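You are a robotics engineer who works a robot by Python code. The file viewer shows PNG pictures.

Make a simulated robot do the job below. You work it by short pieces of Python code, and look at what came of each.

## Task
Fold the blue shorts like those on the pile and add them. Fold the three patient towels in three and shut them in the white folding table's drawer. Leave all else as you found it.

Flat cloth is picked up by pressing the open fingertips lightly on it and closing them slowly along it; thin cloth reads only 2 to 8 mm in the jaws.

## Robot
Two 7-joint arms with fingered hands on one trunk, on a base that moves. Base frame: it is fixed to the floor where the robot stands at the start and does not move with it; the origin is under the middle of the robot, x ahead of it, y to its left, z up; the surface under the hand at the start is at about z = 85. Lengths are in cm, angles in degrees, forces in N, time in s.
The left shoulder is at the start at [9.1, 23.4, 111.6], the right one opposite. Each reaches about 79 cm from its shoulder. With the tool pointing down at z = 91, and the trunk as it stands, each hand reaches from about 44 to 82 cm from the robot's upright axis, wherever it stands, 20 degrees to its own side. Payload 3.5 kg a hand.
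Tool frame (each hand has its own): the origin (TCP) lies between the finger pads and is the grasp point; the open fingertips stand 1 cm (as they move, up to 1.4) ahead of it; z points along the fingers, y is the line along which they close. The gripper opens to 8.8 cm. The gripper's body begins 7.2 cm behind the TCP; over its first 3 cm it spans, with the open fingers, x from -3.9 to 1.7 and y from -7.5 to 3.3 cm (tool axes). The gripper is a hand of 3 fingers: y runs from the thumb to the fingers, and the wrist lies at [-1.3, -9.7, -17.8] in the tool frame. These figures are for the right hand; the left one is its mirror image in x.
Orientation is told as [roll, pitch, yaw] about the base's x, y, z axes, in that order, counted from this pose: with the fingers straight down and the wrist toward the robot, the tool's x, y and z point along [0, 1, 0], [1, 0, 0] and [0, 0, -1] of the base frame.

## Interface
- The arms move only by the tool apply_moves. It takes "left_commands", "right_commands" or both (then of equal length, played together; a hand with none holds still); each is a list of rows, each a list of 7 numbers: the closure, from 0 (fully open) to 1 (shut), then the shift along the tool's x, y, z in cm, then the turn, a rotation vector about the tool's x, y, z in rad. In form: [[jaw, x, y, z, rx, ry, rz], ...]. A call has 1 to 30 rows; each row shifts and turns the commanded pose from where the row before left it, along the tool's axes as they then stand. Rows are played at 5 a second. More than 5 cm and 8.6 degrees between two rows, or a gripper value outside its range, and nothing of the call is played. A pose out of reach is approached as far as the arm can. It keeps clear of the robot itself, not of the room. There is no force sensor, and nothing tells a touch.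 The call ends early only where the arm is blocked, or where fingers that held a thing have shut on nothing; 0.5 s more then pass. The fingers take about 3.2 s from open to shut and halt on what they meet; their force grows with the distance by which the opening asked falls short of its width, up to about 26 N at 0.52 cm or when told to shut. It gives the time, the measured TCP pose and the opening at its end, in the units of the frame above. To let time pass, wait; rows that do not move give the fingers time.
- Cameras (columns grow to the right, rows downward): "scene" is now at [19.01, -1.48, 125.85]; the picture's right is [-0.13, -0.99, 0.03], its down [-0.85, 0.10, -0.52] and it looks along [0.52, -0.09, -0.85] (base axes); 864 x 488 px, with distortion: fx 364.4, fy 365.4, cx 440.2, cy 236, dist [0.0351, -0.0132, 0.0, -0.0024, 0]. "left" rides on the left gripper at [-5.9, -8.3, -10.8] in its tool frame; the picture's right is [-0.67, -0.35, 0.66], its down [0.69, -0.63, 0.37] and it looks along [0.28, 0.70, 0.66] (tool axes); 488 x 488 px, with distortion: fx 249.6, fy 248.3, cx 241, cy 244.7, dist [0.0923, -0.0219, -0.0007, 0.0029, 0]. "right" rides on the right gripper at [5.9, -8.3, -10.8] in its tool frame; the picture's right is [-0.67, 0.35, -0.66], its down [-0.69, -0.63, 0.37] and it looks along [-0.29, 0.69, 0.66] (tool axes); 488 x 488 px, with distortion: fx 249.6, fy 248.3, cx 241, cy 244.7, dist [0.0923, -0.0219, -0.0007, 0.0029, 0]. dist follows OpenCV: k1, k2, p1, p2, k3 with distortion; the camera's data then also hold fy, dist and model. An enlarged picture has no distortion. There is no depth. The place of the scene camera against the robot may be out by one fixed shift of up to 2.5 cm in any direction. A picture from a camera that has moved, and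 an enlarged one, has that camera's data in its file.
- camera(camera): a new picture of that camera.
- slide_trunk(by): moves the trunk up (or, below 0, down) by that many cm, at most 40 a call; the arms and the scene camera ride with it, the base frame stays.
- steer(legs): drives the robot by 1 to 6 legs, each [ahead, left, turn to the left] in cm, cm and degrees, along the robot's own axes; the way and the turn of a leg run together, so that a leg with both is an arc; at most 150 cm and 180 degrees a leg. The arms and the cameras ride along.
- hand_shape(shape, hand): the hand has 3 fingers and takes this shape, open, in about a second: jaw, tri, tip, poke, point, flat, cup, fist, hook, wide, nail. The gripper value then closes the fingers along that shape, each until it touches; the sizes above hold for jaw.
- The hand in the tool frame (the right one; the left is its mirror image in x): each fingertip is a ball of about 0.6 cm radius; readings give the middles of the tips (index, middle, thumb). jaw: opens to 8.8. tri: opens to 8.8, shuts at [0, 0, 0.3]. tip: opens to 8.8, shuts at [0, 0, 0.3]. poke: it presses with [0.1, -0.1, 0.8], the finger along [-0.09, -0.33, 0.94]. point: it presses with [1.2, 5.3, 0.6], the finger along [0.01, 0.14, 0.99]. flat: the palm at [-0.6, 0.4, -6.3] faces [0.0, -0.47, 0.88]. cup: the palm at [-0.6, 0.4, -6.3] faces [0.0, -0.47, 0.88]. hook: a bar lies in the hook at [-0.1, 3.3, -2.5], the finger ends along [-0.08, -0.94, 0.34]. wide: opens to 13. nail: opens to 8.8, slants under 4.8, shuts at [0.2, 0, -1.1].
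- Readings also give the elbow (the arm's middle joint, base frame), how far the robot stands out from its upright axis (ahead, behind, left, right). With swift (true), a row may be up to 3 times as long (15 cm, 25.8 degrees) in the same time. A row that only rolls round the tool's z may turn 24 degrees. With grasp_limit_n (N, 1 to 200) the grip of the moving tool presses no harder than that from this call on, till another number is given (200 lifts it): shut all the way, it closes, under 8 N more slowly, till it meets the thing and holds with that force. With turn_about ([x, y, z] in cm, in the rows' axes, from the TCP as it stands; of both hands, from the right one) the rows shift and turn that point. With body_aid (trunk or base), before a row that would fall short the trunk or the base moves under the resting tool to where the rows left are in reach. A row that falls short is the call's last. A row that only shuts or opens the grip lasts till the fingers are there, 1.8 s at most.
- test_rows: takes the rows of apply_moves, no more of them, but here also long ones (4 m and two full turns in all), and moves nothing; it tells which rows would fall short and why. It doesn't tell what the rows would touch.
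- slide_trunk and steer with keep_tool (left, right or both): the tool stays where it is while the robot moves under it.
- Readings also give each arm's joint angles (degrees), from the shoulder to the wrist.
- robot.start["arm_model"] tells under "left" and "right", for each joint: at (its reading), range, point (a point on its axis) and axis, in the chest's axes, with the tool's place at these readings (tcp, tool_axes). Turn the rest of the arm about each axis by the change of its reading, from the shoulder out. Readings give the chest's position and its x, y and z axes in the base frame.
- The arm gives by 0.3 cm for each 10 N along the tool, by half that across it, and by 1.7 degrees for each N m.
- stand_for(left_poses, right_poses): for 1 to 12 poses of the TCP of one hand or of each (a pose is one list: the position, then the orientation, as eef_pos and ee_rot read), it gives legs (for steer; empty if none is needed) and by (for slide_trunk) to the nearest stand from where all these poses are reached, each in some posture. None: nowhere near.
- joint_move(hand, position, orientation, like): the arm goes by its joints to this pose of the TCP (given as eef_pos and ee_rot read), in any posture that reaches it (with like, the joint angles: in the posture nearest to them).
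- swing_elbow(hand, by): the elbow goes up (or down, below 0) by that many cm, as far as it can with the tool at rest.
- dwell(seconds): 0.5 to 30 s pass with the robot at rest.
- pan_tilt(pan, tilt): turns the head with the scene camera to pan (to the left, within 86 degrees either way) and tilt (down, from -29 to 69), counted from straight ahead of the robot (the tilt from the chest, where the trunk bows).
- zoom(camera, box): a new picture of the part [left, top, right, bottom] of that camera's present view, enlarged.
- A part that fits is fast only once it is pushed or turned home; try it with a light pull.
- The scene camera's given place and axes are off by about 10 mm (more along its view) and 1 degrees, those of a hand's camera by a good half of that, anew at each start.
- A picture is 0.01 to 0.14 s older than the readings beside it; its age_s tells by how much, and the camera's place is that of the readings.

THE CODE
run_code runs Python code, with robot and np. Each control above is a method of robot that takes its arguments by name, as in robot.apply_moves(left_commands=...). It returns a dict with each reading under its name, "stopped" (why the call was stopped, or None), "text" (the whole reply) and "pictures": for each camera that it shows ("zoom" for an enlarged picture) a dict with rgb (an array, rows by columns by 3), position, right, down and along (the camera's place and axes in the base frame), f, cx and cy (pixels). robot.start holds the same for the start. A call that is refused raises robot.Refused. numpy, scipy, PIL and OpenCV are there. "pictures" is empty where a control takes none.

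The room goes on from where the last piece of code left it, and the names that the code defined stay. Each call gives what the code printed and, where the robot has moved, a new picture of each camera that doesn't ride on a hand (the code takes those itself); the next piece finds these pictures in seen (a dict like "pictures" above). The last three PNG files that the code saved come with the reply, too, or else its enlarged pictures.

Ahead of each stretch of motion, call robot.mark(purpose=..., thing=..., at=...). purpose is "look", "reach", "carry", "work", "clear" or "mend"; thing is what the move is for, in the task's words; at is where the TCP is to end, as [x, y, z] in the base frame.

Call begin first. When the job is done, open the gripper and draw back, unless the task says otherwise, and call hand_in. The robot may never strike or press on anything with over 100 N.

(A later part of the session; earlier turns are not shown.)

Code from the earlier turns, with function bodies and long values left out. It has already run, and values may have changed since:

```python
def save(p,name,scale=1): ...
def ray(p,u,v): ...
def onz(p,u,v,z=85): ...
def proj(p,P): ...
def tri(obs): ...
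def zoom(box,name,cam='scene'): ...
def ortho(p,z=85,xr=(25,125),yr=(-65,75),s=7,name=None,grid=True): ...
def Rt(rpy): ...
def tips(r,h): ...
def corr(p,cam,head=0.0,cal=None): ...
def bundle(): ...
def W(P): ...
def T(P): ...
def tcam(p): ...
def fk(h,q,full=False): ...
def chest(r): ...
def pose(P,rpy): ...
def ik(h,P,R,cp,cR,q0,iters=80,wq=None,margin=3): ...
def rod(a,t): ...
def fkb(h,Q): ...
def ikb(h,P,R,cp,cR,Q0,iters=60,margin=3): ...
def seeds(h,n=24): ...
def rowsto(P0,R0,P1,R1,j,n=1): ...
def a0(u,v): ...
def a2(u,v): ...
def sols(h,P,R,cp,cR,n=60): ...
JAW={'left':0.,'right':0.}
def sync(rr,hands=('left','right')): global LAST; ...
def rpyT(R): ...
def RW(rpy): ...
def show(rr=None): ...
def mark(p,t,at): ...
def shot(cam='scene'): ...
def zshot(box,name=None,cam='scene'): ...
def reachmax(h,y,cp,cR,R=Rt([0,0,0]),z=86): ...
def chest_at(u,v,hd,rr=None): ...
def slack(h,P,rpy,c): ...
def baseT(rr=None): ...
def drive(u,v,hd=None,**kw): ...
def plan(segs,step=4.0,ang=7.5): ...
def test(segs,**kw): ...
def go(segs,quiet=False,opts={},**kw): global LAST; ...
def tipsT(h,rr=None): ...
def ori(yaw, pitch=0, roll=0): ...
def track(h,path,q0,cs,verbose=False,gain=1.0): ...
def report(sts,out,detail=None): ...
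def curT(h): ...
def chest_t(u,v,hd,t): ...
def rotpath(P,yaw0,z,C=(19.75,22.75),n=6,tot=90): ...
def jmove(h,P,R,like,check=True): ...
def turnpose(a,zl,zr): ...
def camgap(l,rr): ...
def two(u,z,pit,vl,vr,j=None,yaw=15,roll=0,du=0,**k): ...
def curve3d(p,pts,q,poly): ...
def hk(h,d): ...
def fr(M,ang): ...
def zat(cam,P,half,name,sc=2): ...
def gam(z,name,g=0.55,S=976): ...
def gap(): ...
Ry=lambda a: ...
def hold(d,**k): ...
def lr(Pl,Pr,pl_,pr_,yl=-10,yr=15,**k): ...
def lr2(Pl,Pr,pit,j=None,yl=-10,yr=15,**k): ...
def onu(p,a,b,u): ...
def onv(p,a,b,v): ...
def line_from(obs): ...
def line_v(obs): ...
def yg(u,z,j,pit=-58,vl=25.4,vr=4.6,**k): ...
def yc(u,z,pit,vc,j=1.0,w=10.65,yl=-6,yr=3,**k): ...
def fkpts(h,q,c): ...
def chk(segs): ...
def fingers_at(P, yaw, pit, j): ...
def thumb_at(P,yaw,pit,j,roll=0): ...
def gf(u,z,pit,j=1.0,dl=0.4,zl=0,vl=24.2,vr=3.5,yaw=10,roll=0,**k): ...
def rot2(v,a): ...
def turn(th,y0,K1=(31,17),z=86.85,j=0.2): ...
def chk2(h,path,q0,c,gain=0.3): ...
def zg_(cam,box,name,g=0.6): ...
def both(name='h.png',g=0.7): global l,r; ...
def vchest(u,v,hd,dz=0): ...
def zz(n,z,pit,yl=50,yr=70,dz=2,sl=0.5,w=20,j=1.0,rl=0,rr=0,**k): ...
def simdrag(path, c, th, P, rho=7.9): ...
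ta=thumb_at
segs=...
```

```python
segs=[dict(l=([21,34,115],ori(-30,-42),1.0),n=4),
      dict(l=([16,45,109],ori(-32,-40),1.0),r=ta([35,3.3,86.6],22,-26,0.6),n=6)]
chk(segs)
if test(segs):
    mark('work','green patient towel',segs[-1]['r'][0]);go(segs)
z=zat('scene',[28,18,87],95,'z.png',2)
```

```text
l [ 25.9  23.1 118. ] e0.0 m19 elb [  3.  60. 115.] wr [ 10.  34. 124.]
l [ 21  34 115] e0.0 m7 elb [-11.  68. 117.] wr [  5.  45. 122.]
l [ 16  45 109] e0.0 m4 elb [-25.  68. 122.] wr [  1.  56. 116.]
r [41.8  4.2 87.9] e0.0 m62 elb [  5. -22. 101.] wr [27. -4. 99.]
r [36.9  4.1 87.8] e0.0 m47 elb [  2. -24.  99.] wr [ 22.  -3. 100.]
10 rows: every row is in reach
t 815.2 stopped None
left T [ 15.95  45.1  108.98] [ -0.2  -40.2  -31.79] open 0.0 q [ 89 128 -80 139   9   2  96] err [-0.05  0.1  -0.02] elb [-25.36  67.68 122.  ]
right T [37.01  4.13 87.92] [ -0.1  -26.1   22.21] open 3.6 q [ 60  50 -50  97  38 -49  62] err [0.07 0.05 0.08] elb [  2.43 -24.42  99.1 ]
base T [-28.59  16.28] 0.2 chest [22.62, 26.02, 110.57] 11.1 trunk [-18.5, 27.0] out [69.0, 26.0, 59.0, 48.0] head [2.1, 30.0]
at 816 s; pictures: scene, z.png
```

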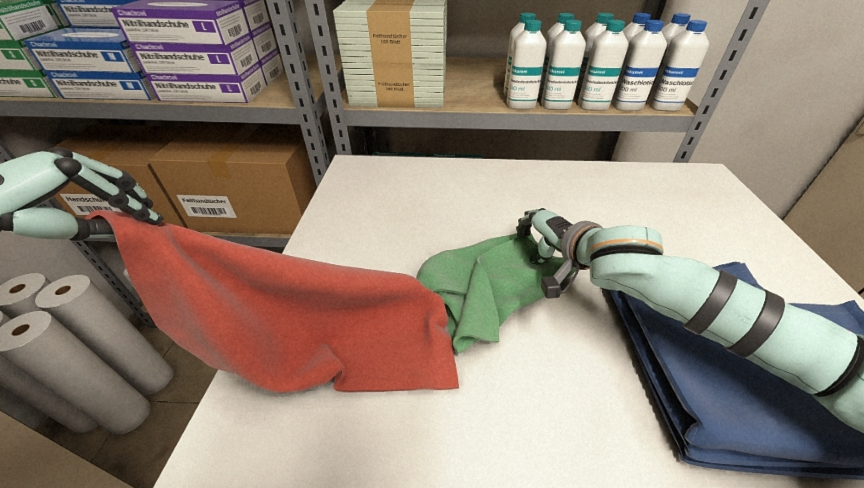

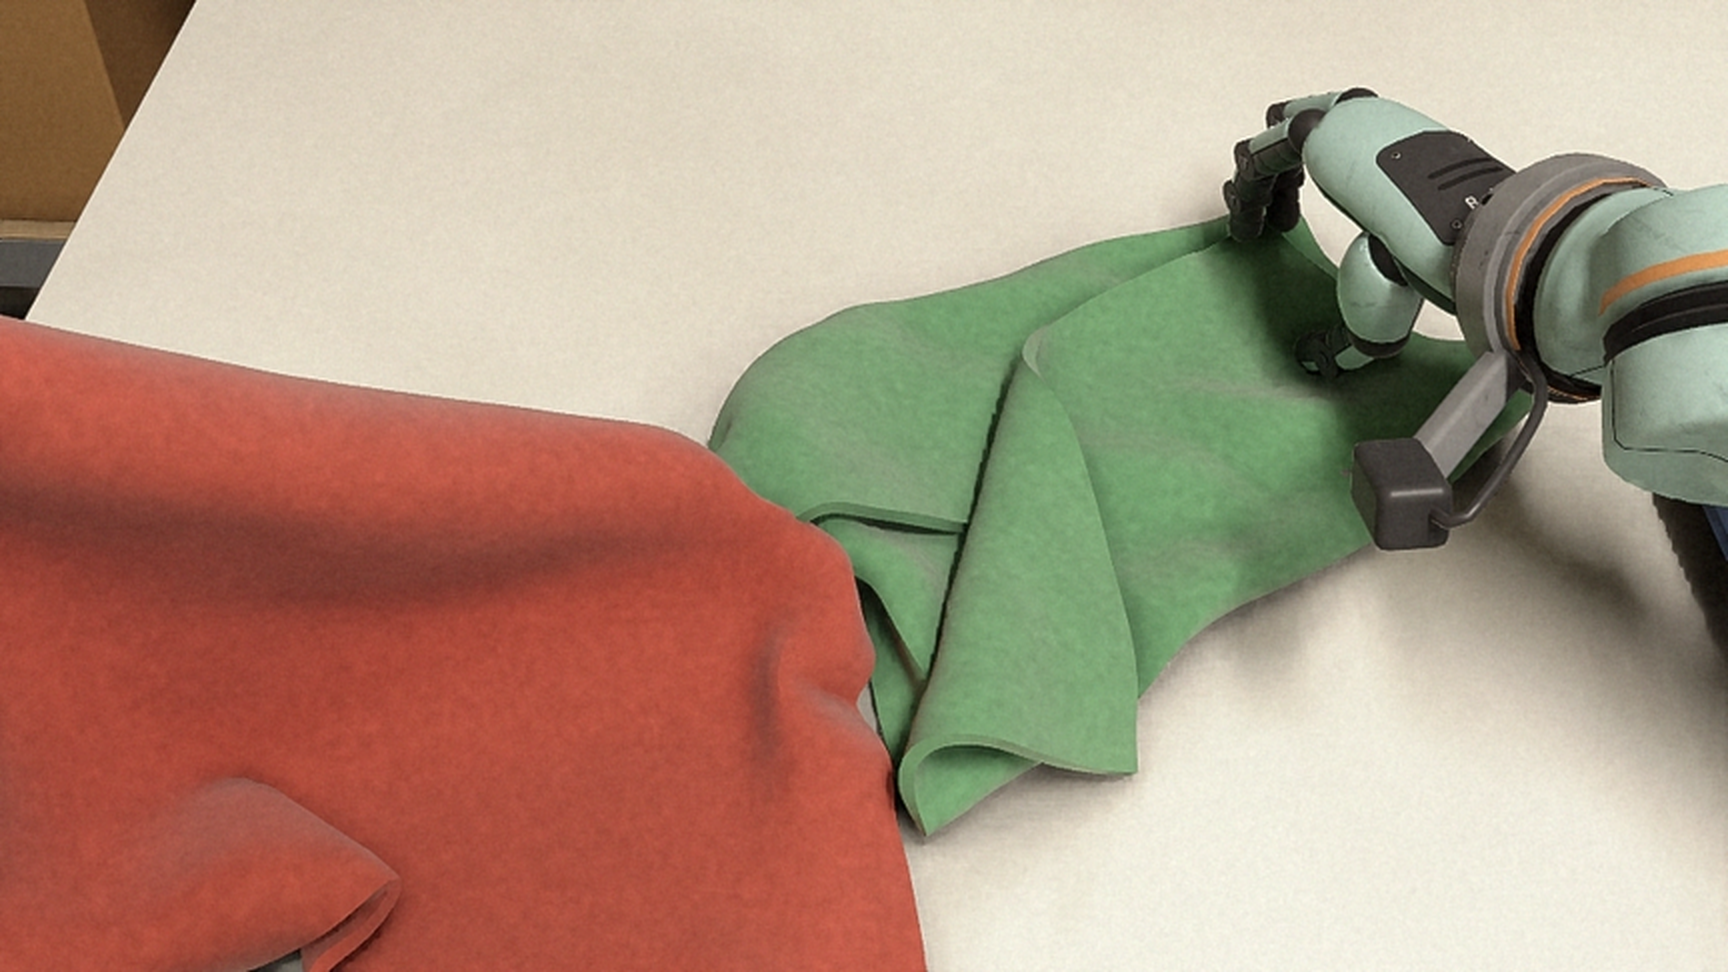

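```python
zs=zshot([300,200,620,420]);ortho(zs,86,(5,50),(-10,45),18,'o.png')
both()
```

```text
at 816 s; pictures: o.png, h.png
```

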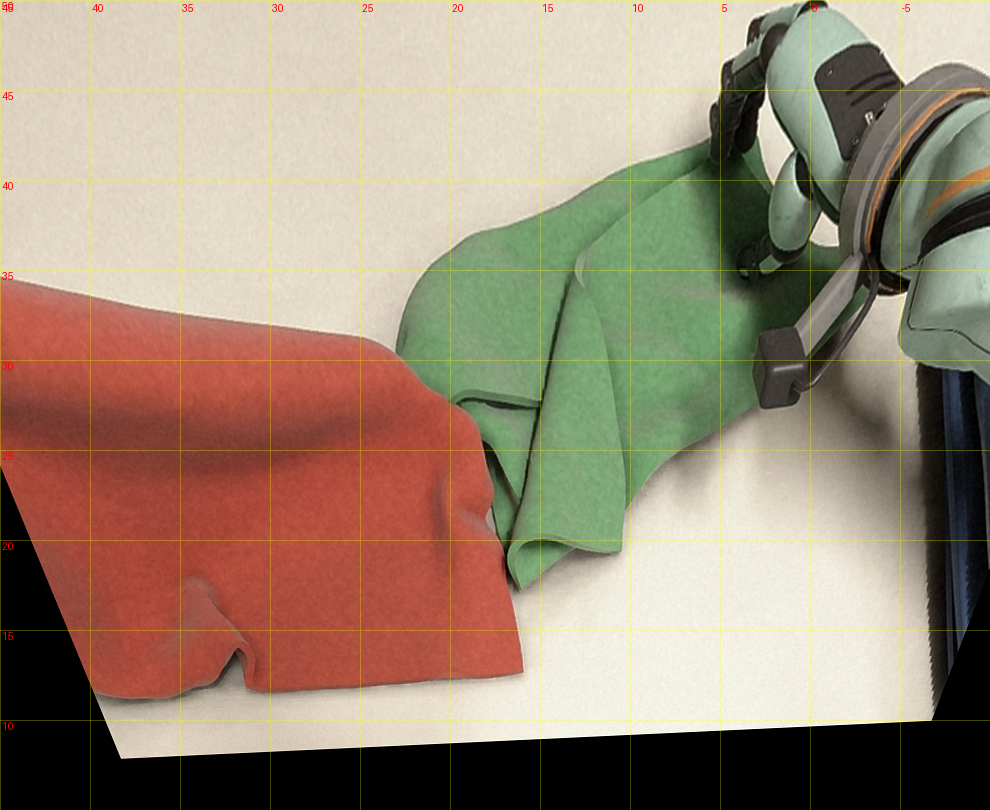

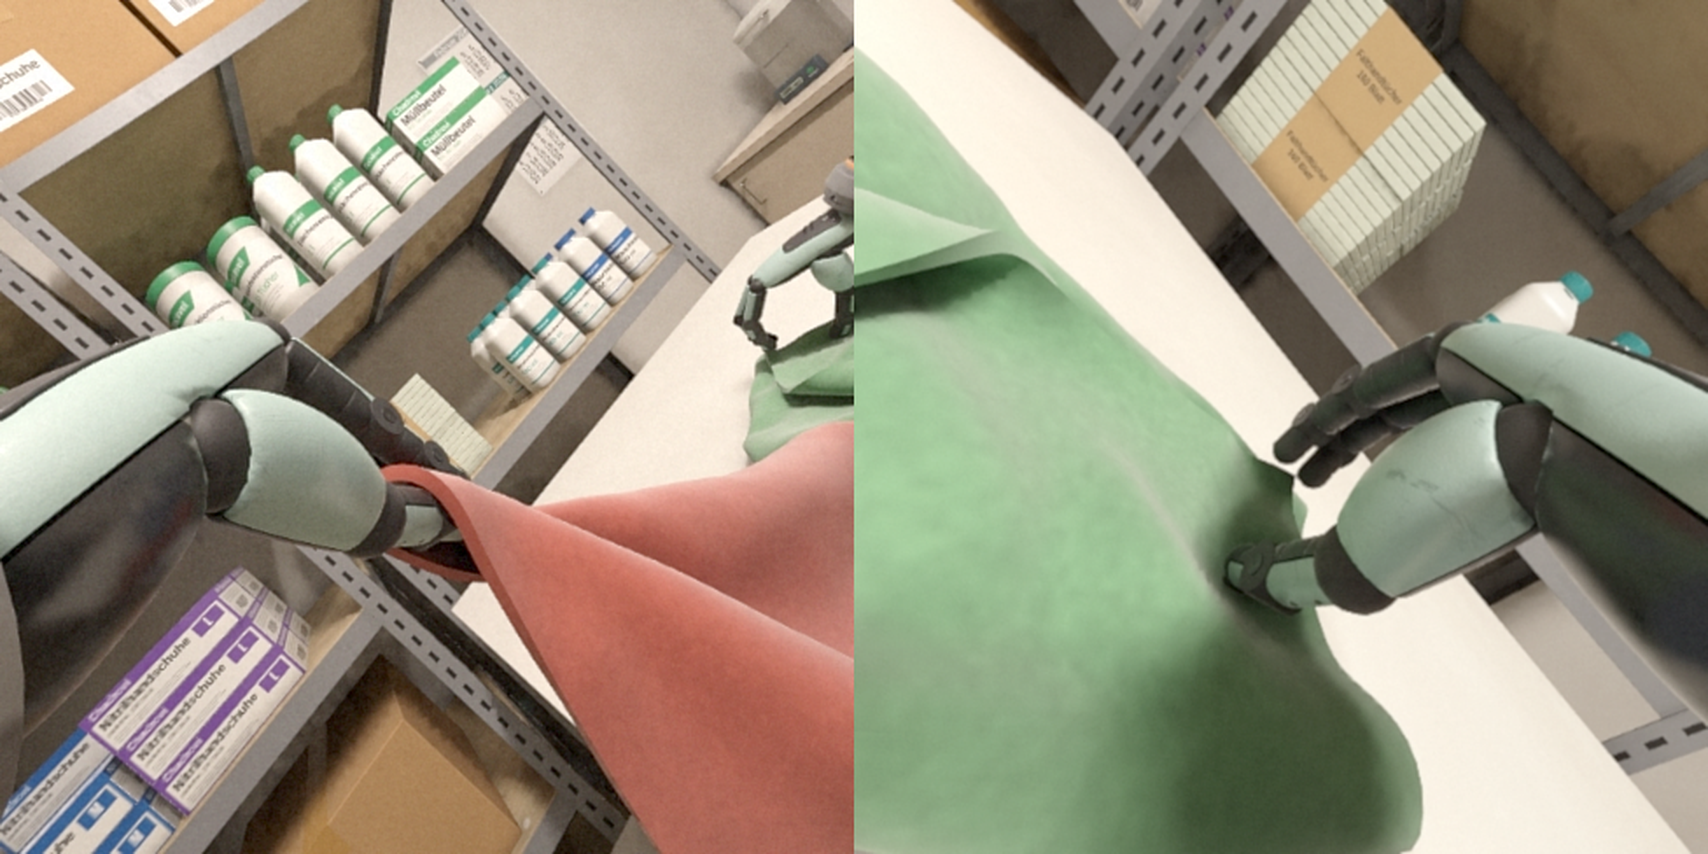

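```python
segs=[dict(l=([13,48,107],ori(-52,-42),1.0),r=ta([27,5,86.6],18,-24,0.6),n=8)]
chk(segs)
if test(segs):
    mark('work','green patient towel',segs[-1]['r'][0]);go(segs)
zs=zshot([300,200,620,420],'z.png');ortho(zs,86,(5,50),(-10,45),18,'o.png')
```

```text
l [ 16.  45. 109.] e0.0 m5 elb [-25.  68. 122.] wr [  1.  56. 116.]
l [ 13  48 107] e0.0 m8 elb [-25.  69. 120.] wr [  2.  64. 114.]
r [36.9  4.1 87.8] e0.0 m47 elb [  2. -24.  99.] wr [ 22.  -3. 100.]
r [29.   5.7 87.8] e0.0 m28 elb [ -0. -25.  97.] wr [ 14.  -1. 100.]
8 rows: every row is in reach
t 819.2 stopped None
left T [ 13.05  47.98 107.02] [ -0.2  -41.9  -51.89] open 0.0 q [ 98 128 -98 125   0  42  71] err [ 0.05 -0.02  0.02] elb [-25.63  68.22 120.2 ]
right T [29.09  5.74 87.88] [ -0.   -24.2   18.21] open 3.6 q [ 53  50 -47 116  36 -70  77] err [0.06 0.08 0.11] elb [  0.06 -25.56  96.8 ]
base T [-28.59  16.28] 0.2 chest [22.64, 26.02, 110.56] 11.2 trunk [-18.5, 27.0] out [62.0, 26.0, 58.0, 49.0] head [2.1, 30.0]
at 819 s; pictures: scene, z.png, o.png
```

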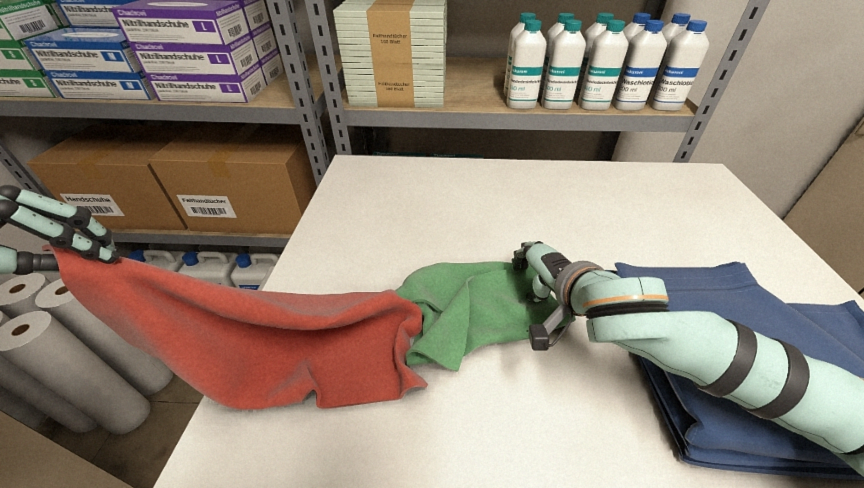

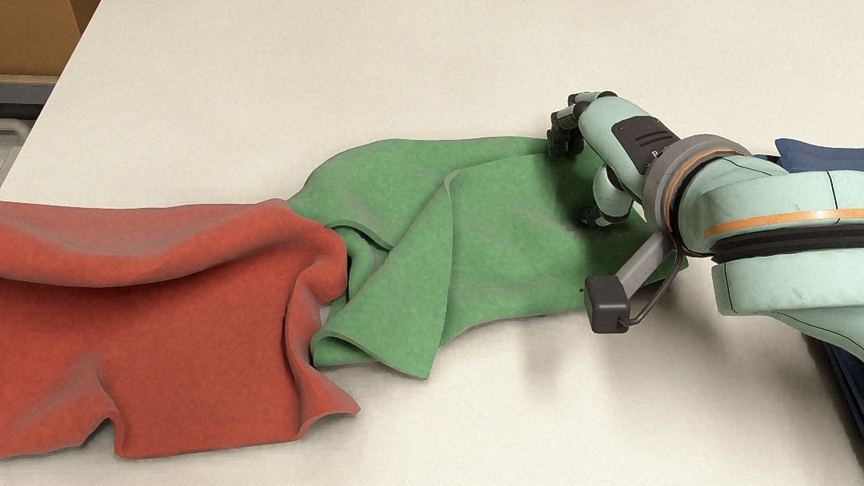

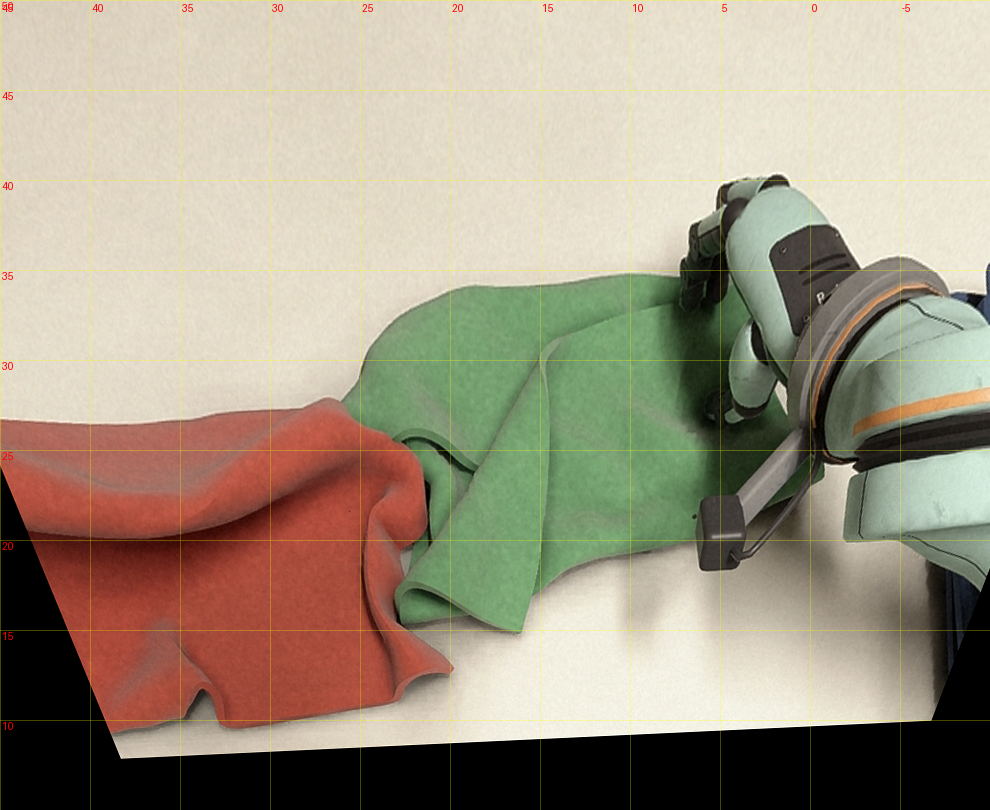

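```python
fa=fingers_at
segs=[dict(r=([27.5,8,92.5],ori(24,-20),0.6),n=2),
      dict(r=([21.5,21,94],ori(42,-2),0.65),n=5),
      dict(r=fa([21,27.5,90],45,8,0.7),n=3),
      dict(r=fa([20.5,27.5,86.0],45,8,0.7),n=4)]
chk(segs);test(segs)
P,R,j=segs[-1]['r'];print('cam',np.round(P+R@[5.9,-8.3,-10.8],1),'wrist',np.round(P+R@[-1.3,-9.7,-17.8],1))
z=zat('scene',[22,23,87],55,'z.png',2)
```

```text
r [29.   5.7 87.8] e0.0 m28 elb [  0. -25.  97.] wr [ 14.  -1. 100.]
r [27.5  8.  92.5] e0.0 m25 elb [  2. -25. 100.] wr [ 14.   1. 106.]
r [21.5 21.  94. ] e0.0 m26 elb [  9. -14. 105.] wr [ 15.  13. 111.]
r [19.7 26.2 90.5] e0.0 m40 elb [ 10.  -8. 105.] wr [ 16.  20. 110.]
r [19.2 26.2 86.5] e0.0 m45 elb [ 10.  -8. 103.] wr [ 15.  20. 106.]
14 rows: every row is in reach
cam [10.3 25.6 98.4] wrist [ 15.1  20.2 105.5]
at 819 s; pictures: scene, z.png
```

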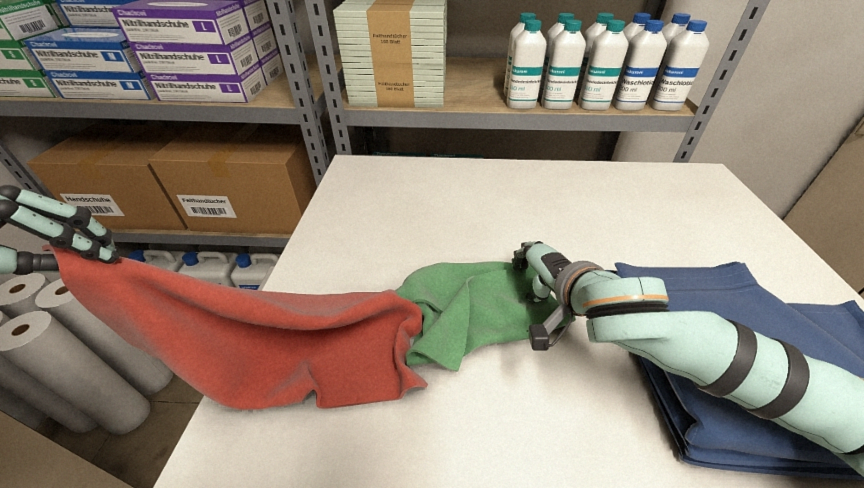

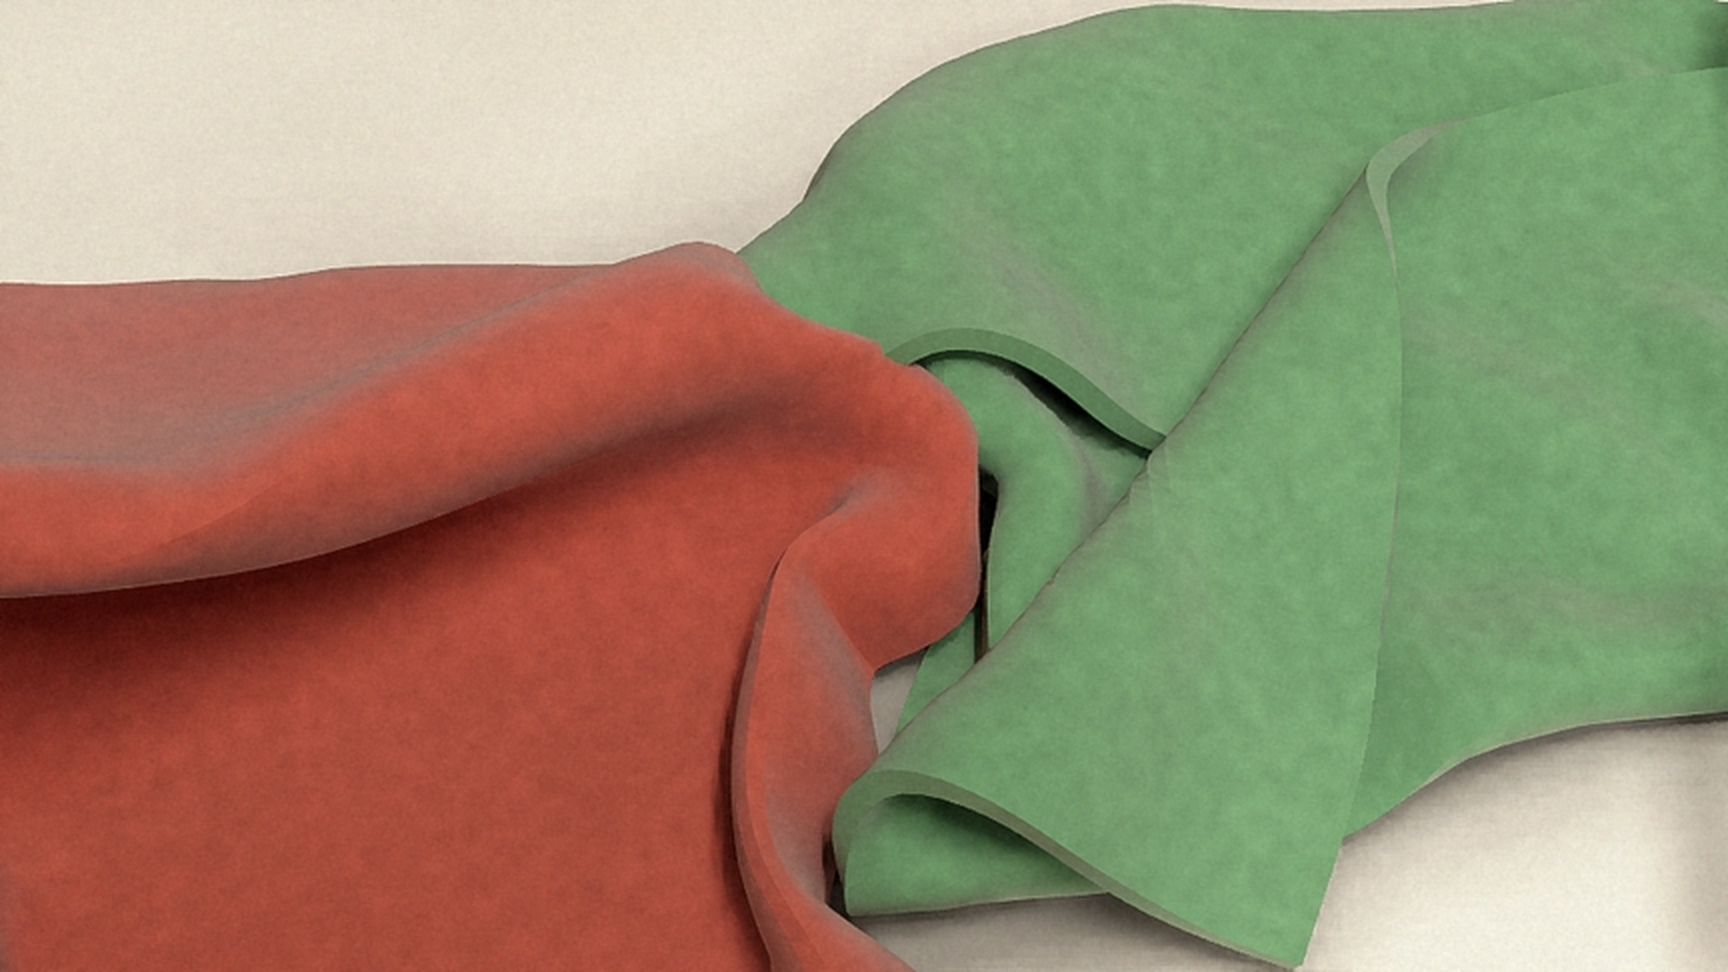

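```python
mark('work','green patient towel',[11,26.5,86.5]);go(segs,quiet=True)
rr=drive(-36.5,16.3);JAW['left']=1.0;show()
z=zat('scene',[22,18,87],80,'z.png',2);both()
```

```text
t 824.1 stopped None
left T [  5.17  47.91 107.01] [ -0.1  -42.1  -51.89] open 0.0 q [ 98 128 -98 126   1  42  71] err [0. 0. 0.] elb [-33.48  68.24 120.2 ]
right T [11.33 26.33 86.77] [-0.1   7.9  44.91] open 2.01 q [ 82  22 -63  95  81 -91  68] err [0. 0. 0.] elb [  1.76  -7.79 102.5 ]
base T [-35.9  16.4] 0.3 chest [15.05, 28.4, 110.56] 11.2 trunk [-18.5, 27.0] out [52.0, 25.0, 58.0, 32.0] head [2.1, 30.0]
at 826 s; pictures: scene, z.png, h.png
```

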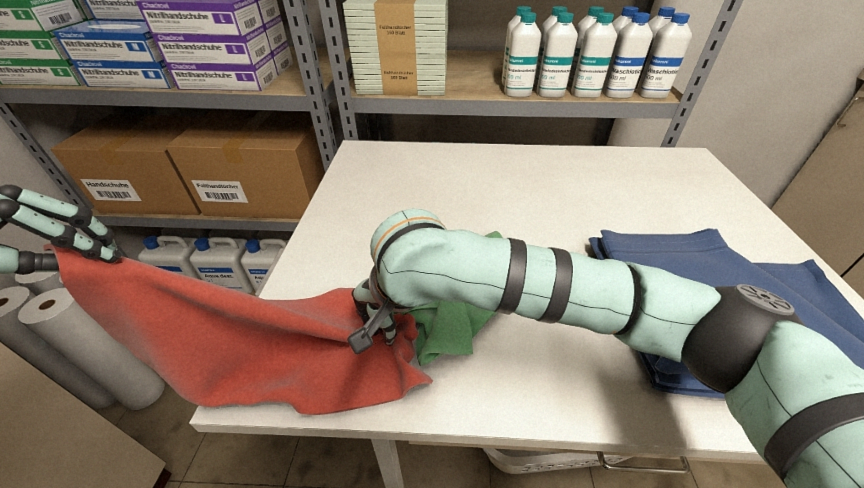

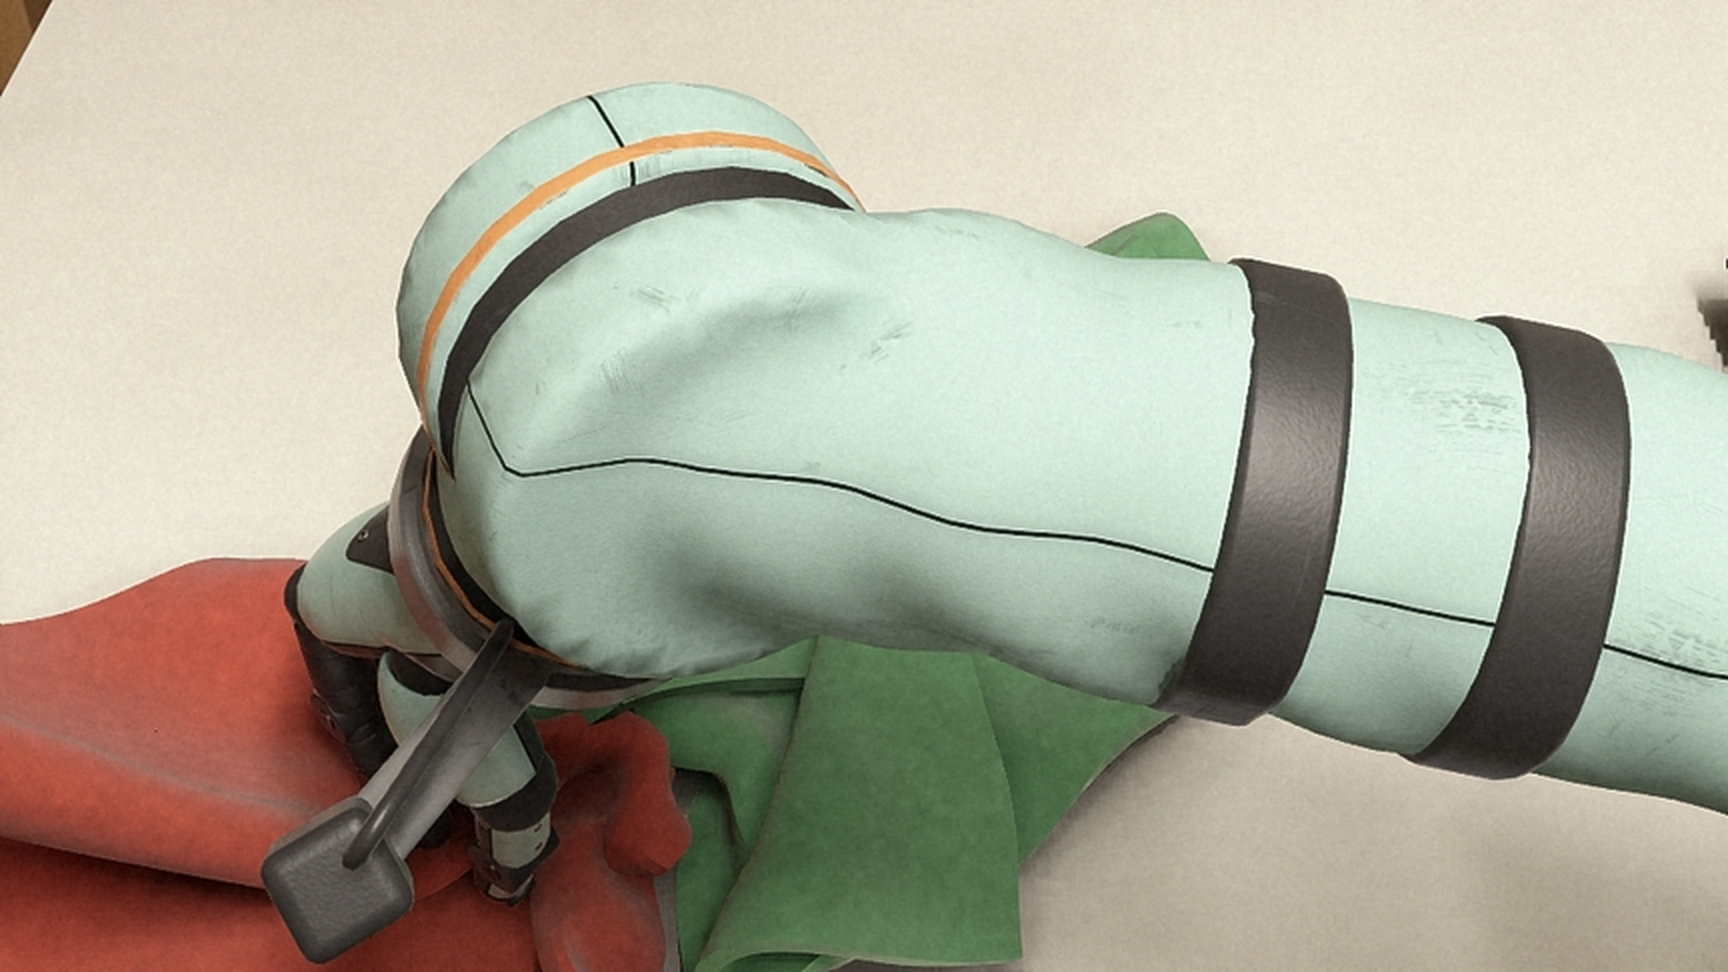

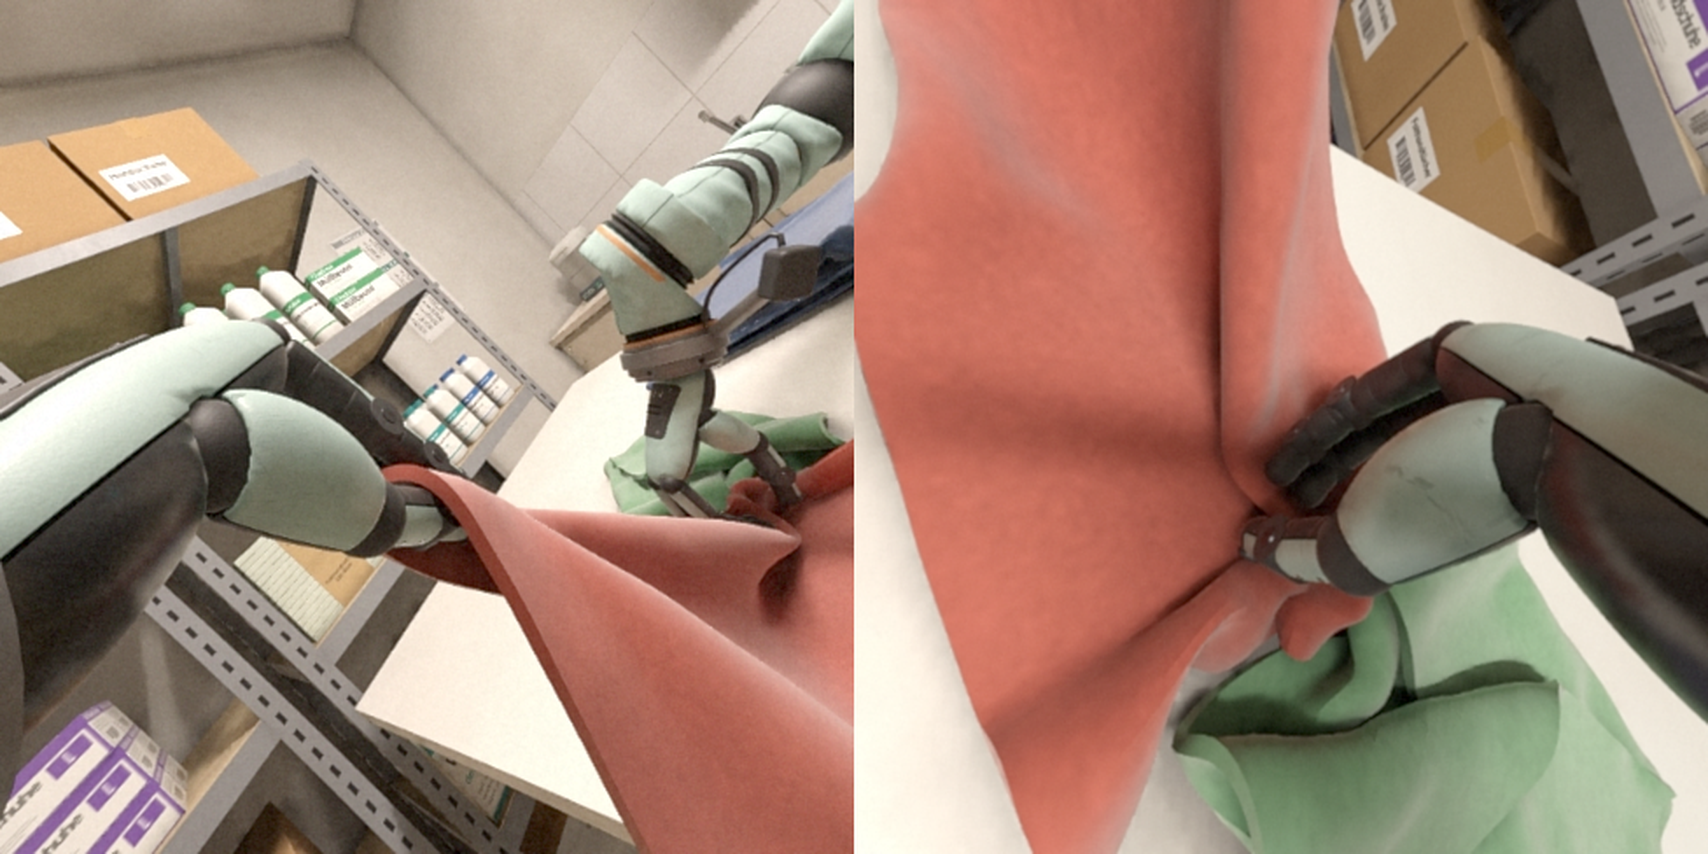

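```python
segs=[dict(r=([11.5,26,90.5],ori(44,5),0.6),n=2),
      dict(r=([9,4,96],ori(35,-25),0.55),n=7)]
chk(segs)
if test(segs):
    mark('reach','green patient towel',segs[-1]['r'][0]);go(segs)
zs=zshot([300,200,620,420],'z.png');ortho(zs,86,(0,45),(-10,45),18,'o.png');both()
```

```text
r [11.3 26.3 86.8] e0.0 m44 elb [  2.  -8. 102.] wr [  7.  20. 106.]
r [11.5 26.  90.5] e0.0 m45 elb [  2.  -9. 104.] wr [  7.  19. 109.]
r [ 9  4 96] e0.0 m1 elb [-14. -33. 104.] wr [ -4.  -6. 108.]
9 rows: every row is in reach
t 828.9 stopped None
left T [  5.16  47.86 107.04] [ -0.1  -42.   -51.99] open 0.0 q [ 98 128 -98 125   1  42  71] err [-0.   -0.05  0.03] elb [-33.48  68.24 120.2 ]
right T [ 8.92  3.9  95.98] [ -0.1  -25.3   35.21] open 3.94 q [ 47  73 -36 143  53 -62  70] err [-0.08 -0.1  -0.02] elb [-13.66 -33.39 104.4 ]
base T [-35.88  16.4 ] 0.2 chest [15.01, 28.28, 110.56] 11.1 trunk [-18.5, 27.0] out [49.0, 25.0, 58.0, 56.0] head [2.1, 30.0]
at 829 s; pictures: scene, z.png, o.png, h.png
```

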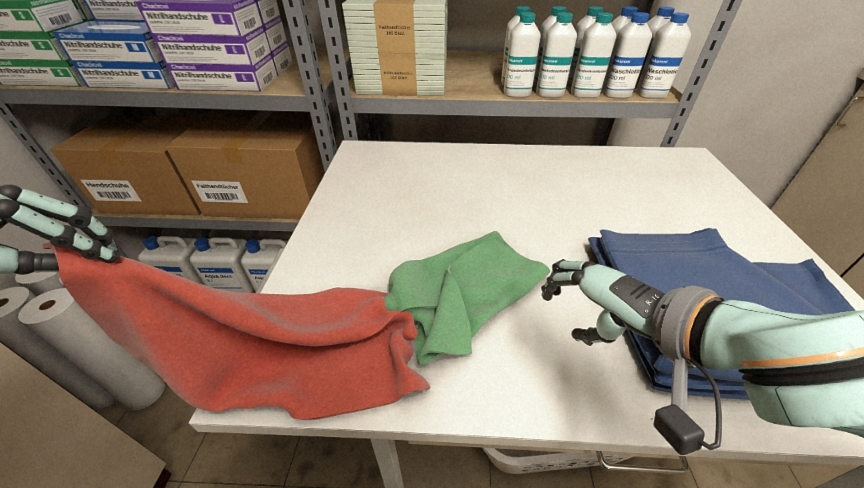

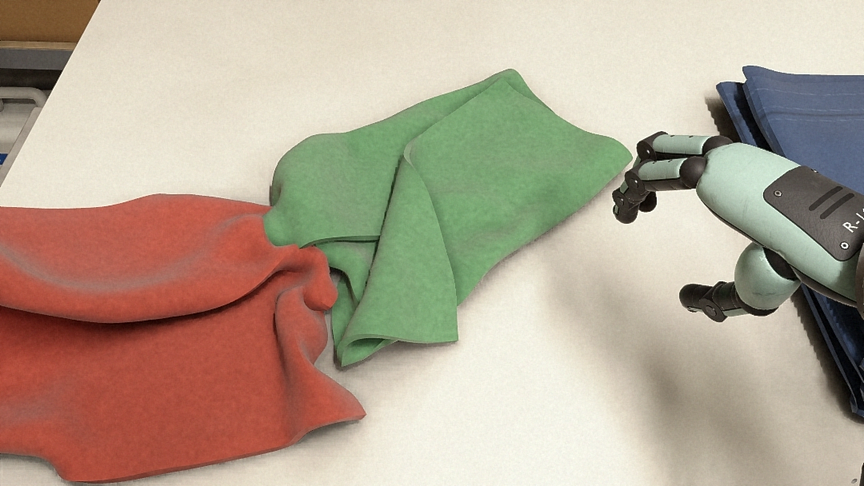

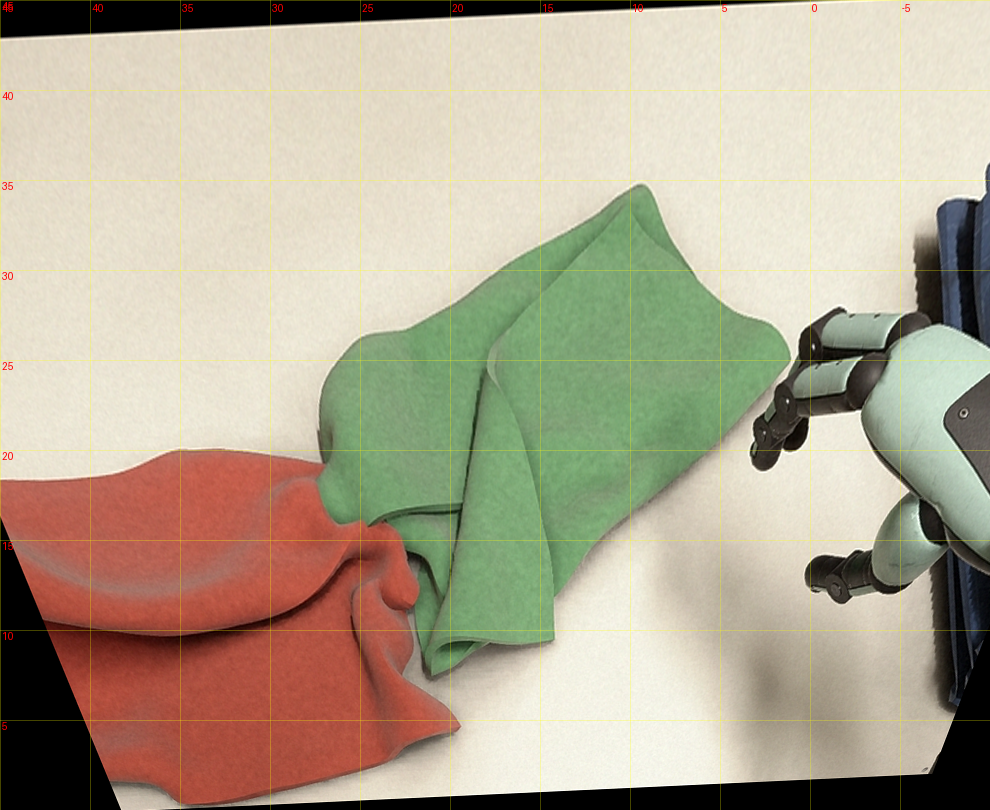

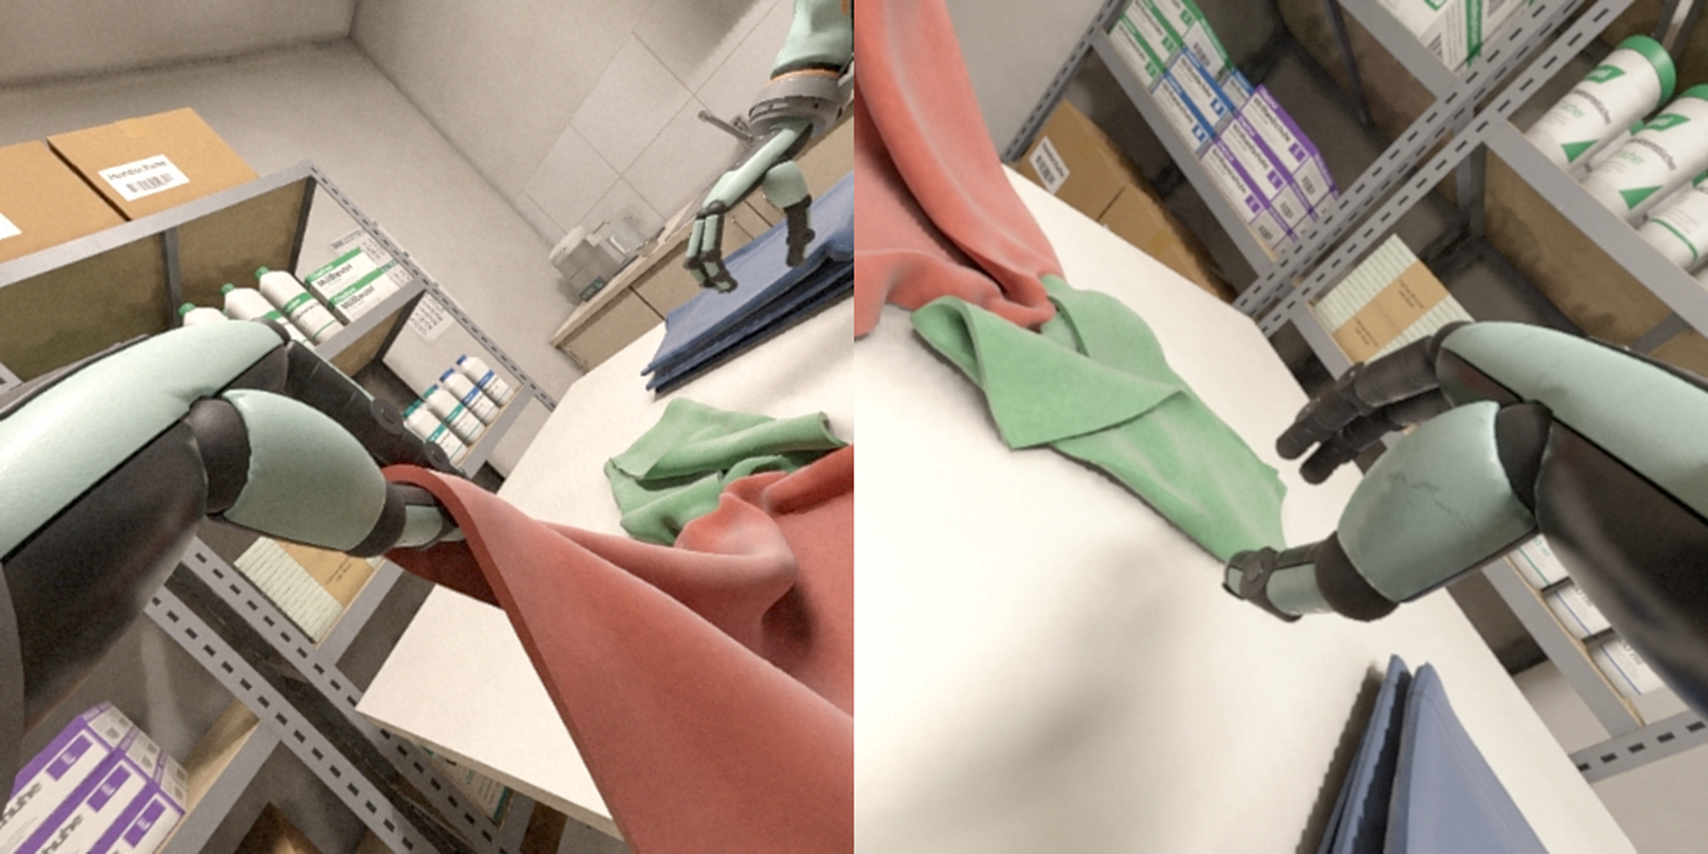

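```python
z=zat('scene',[16,22,87],42,'z.png',2)
zr=zg_('right',[15,140,195,320],'zr.png',0.9)
zl=zg_('left',[340,200,488,348],'zl.png',0.9)
```

```text
at 829 s; pictures: z.png, zr.png, zl.png
```

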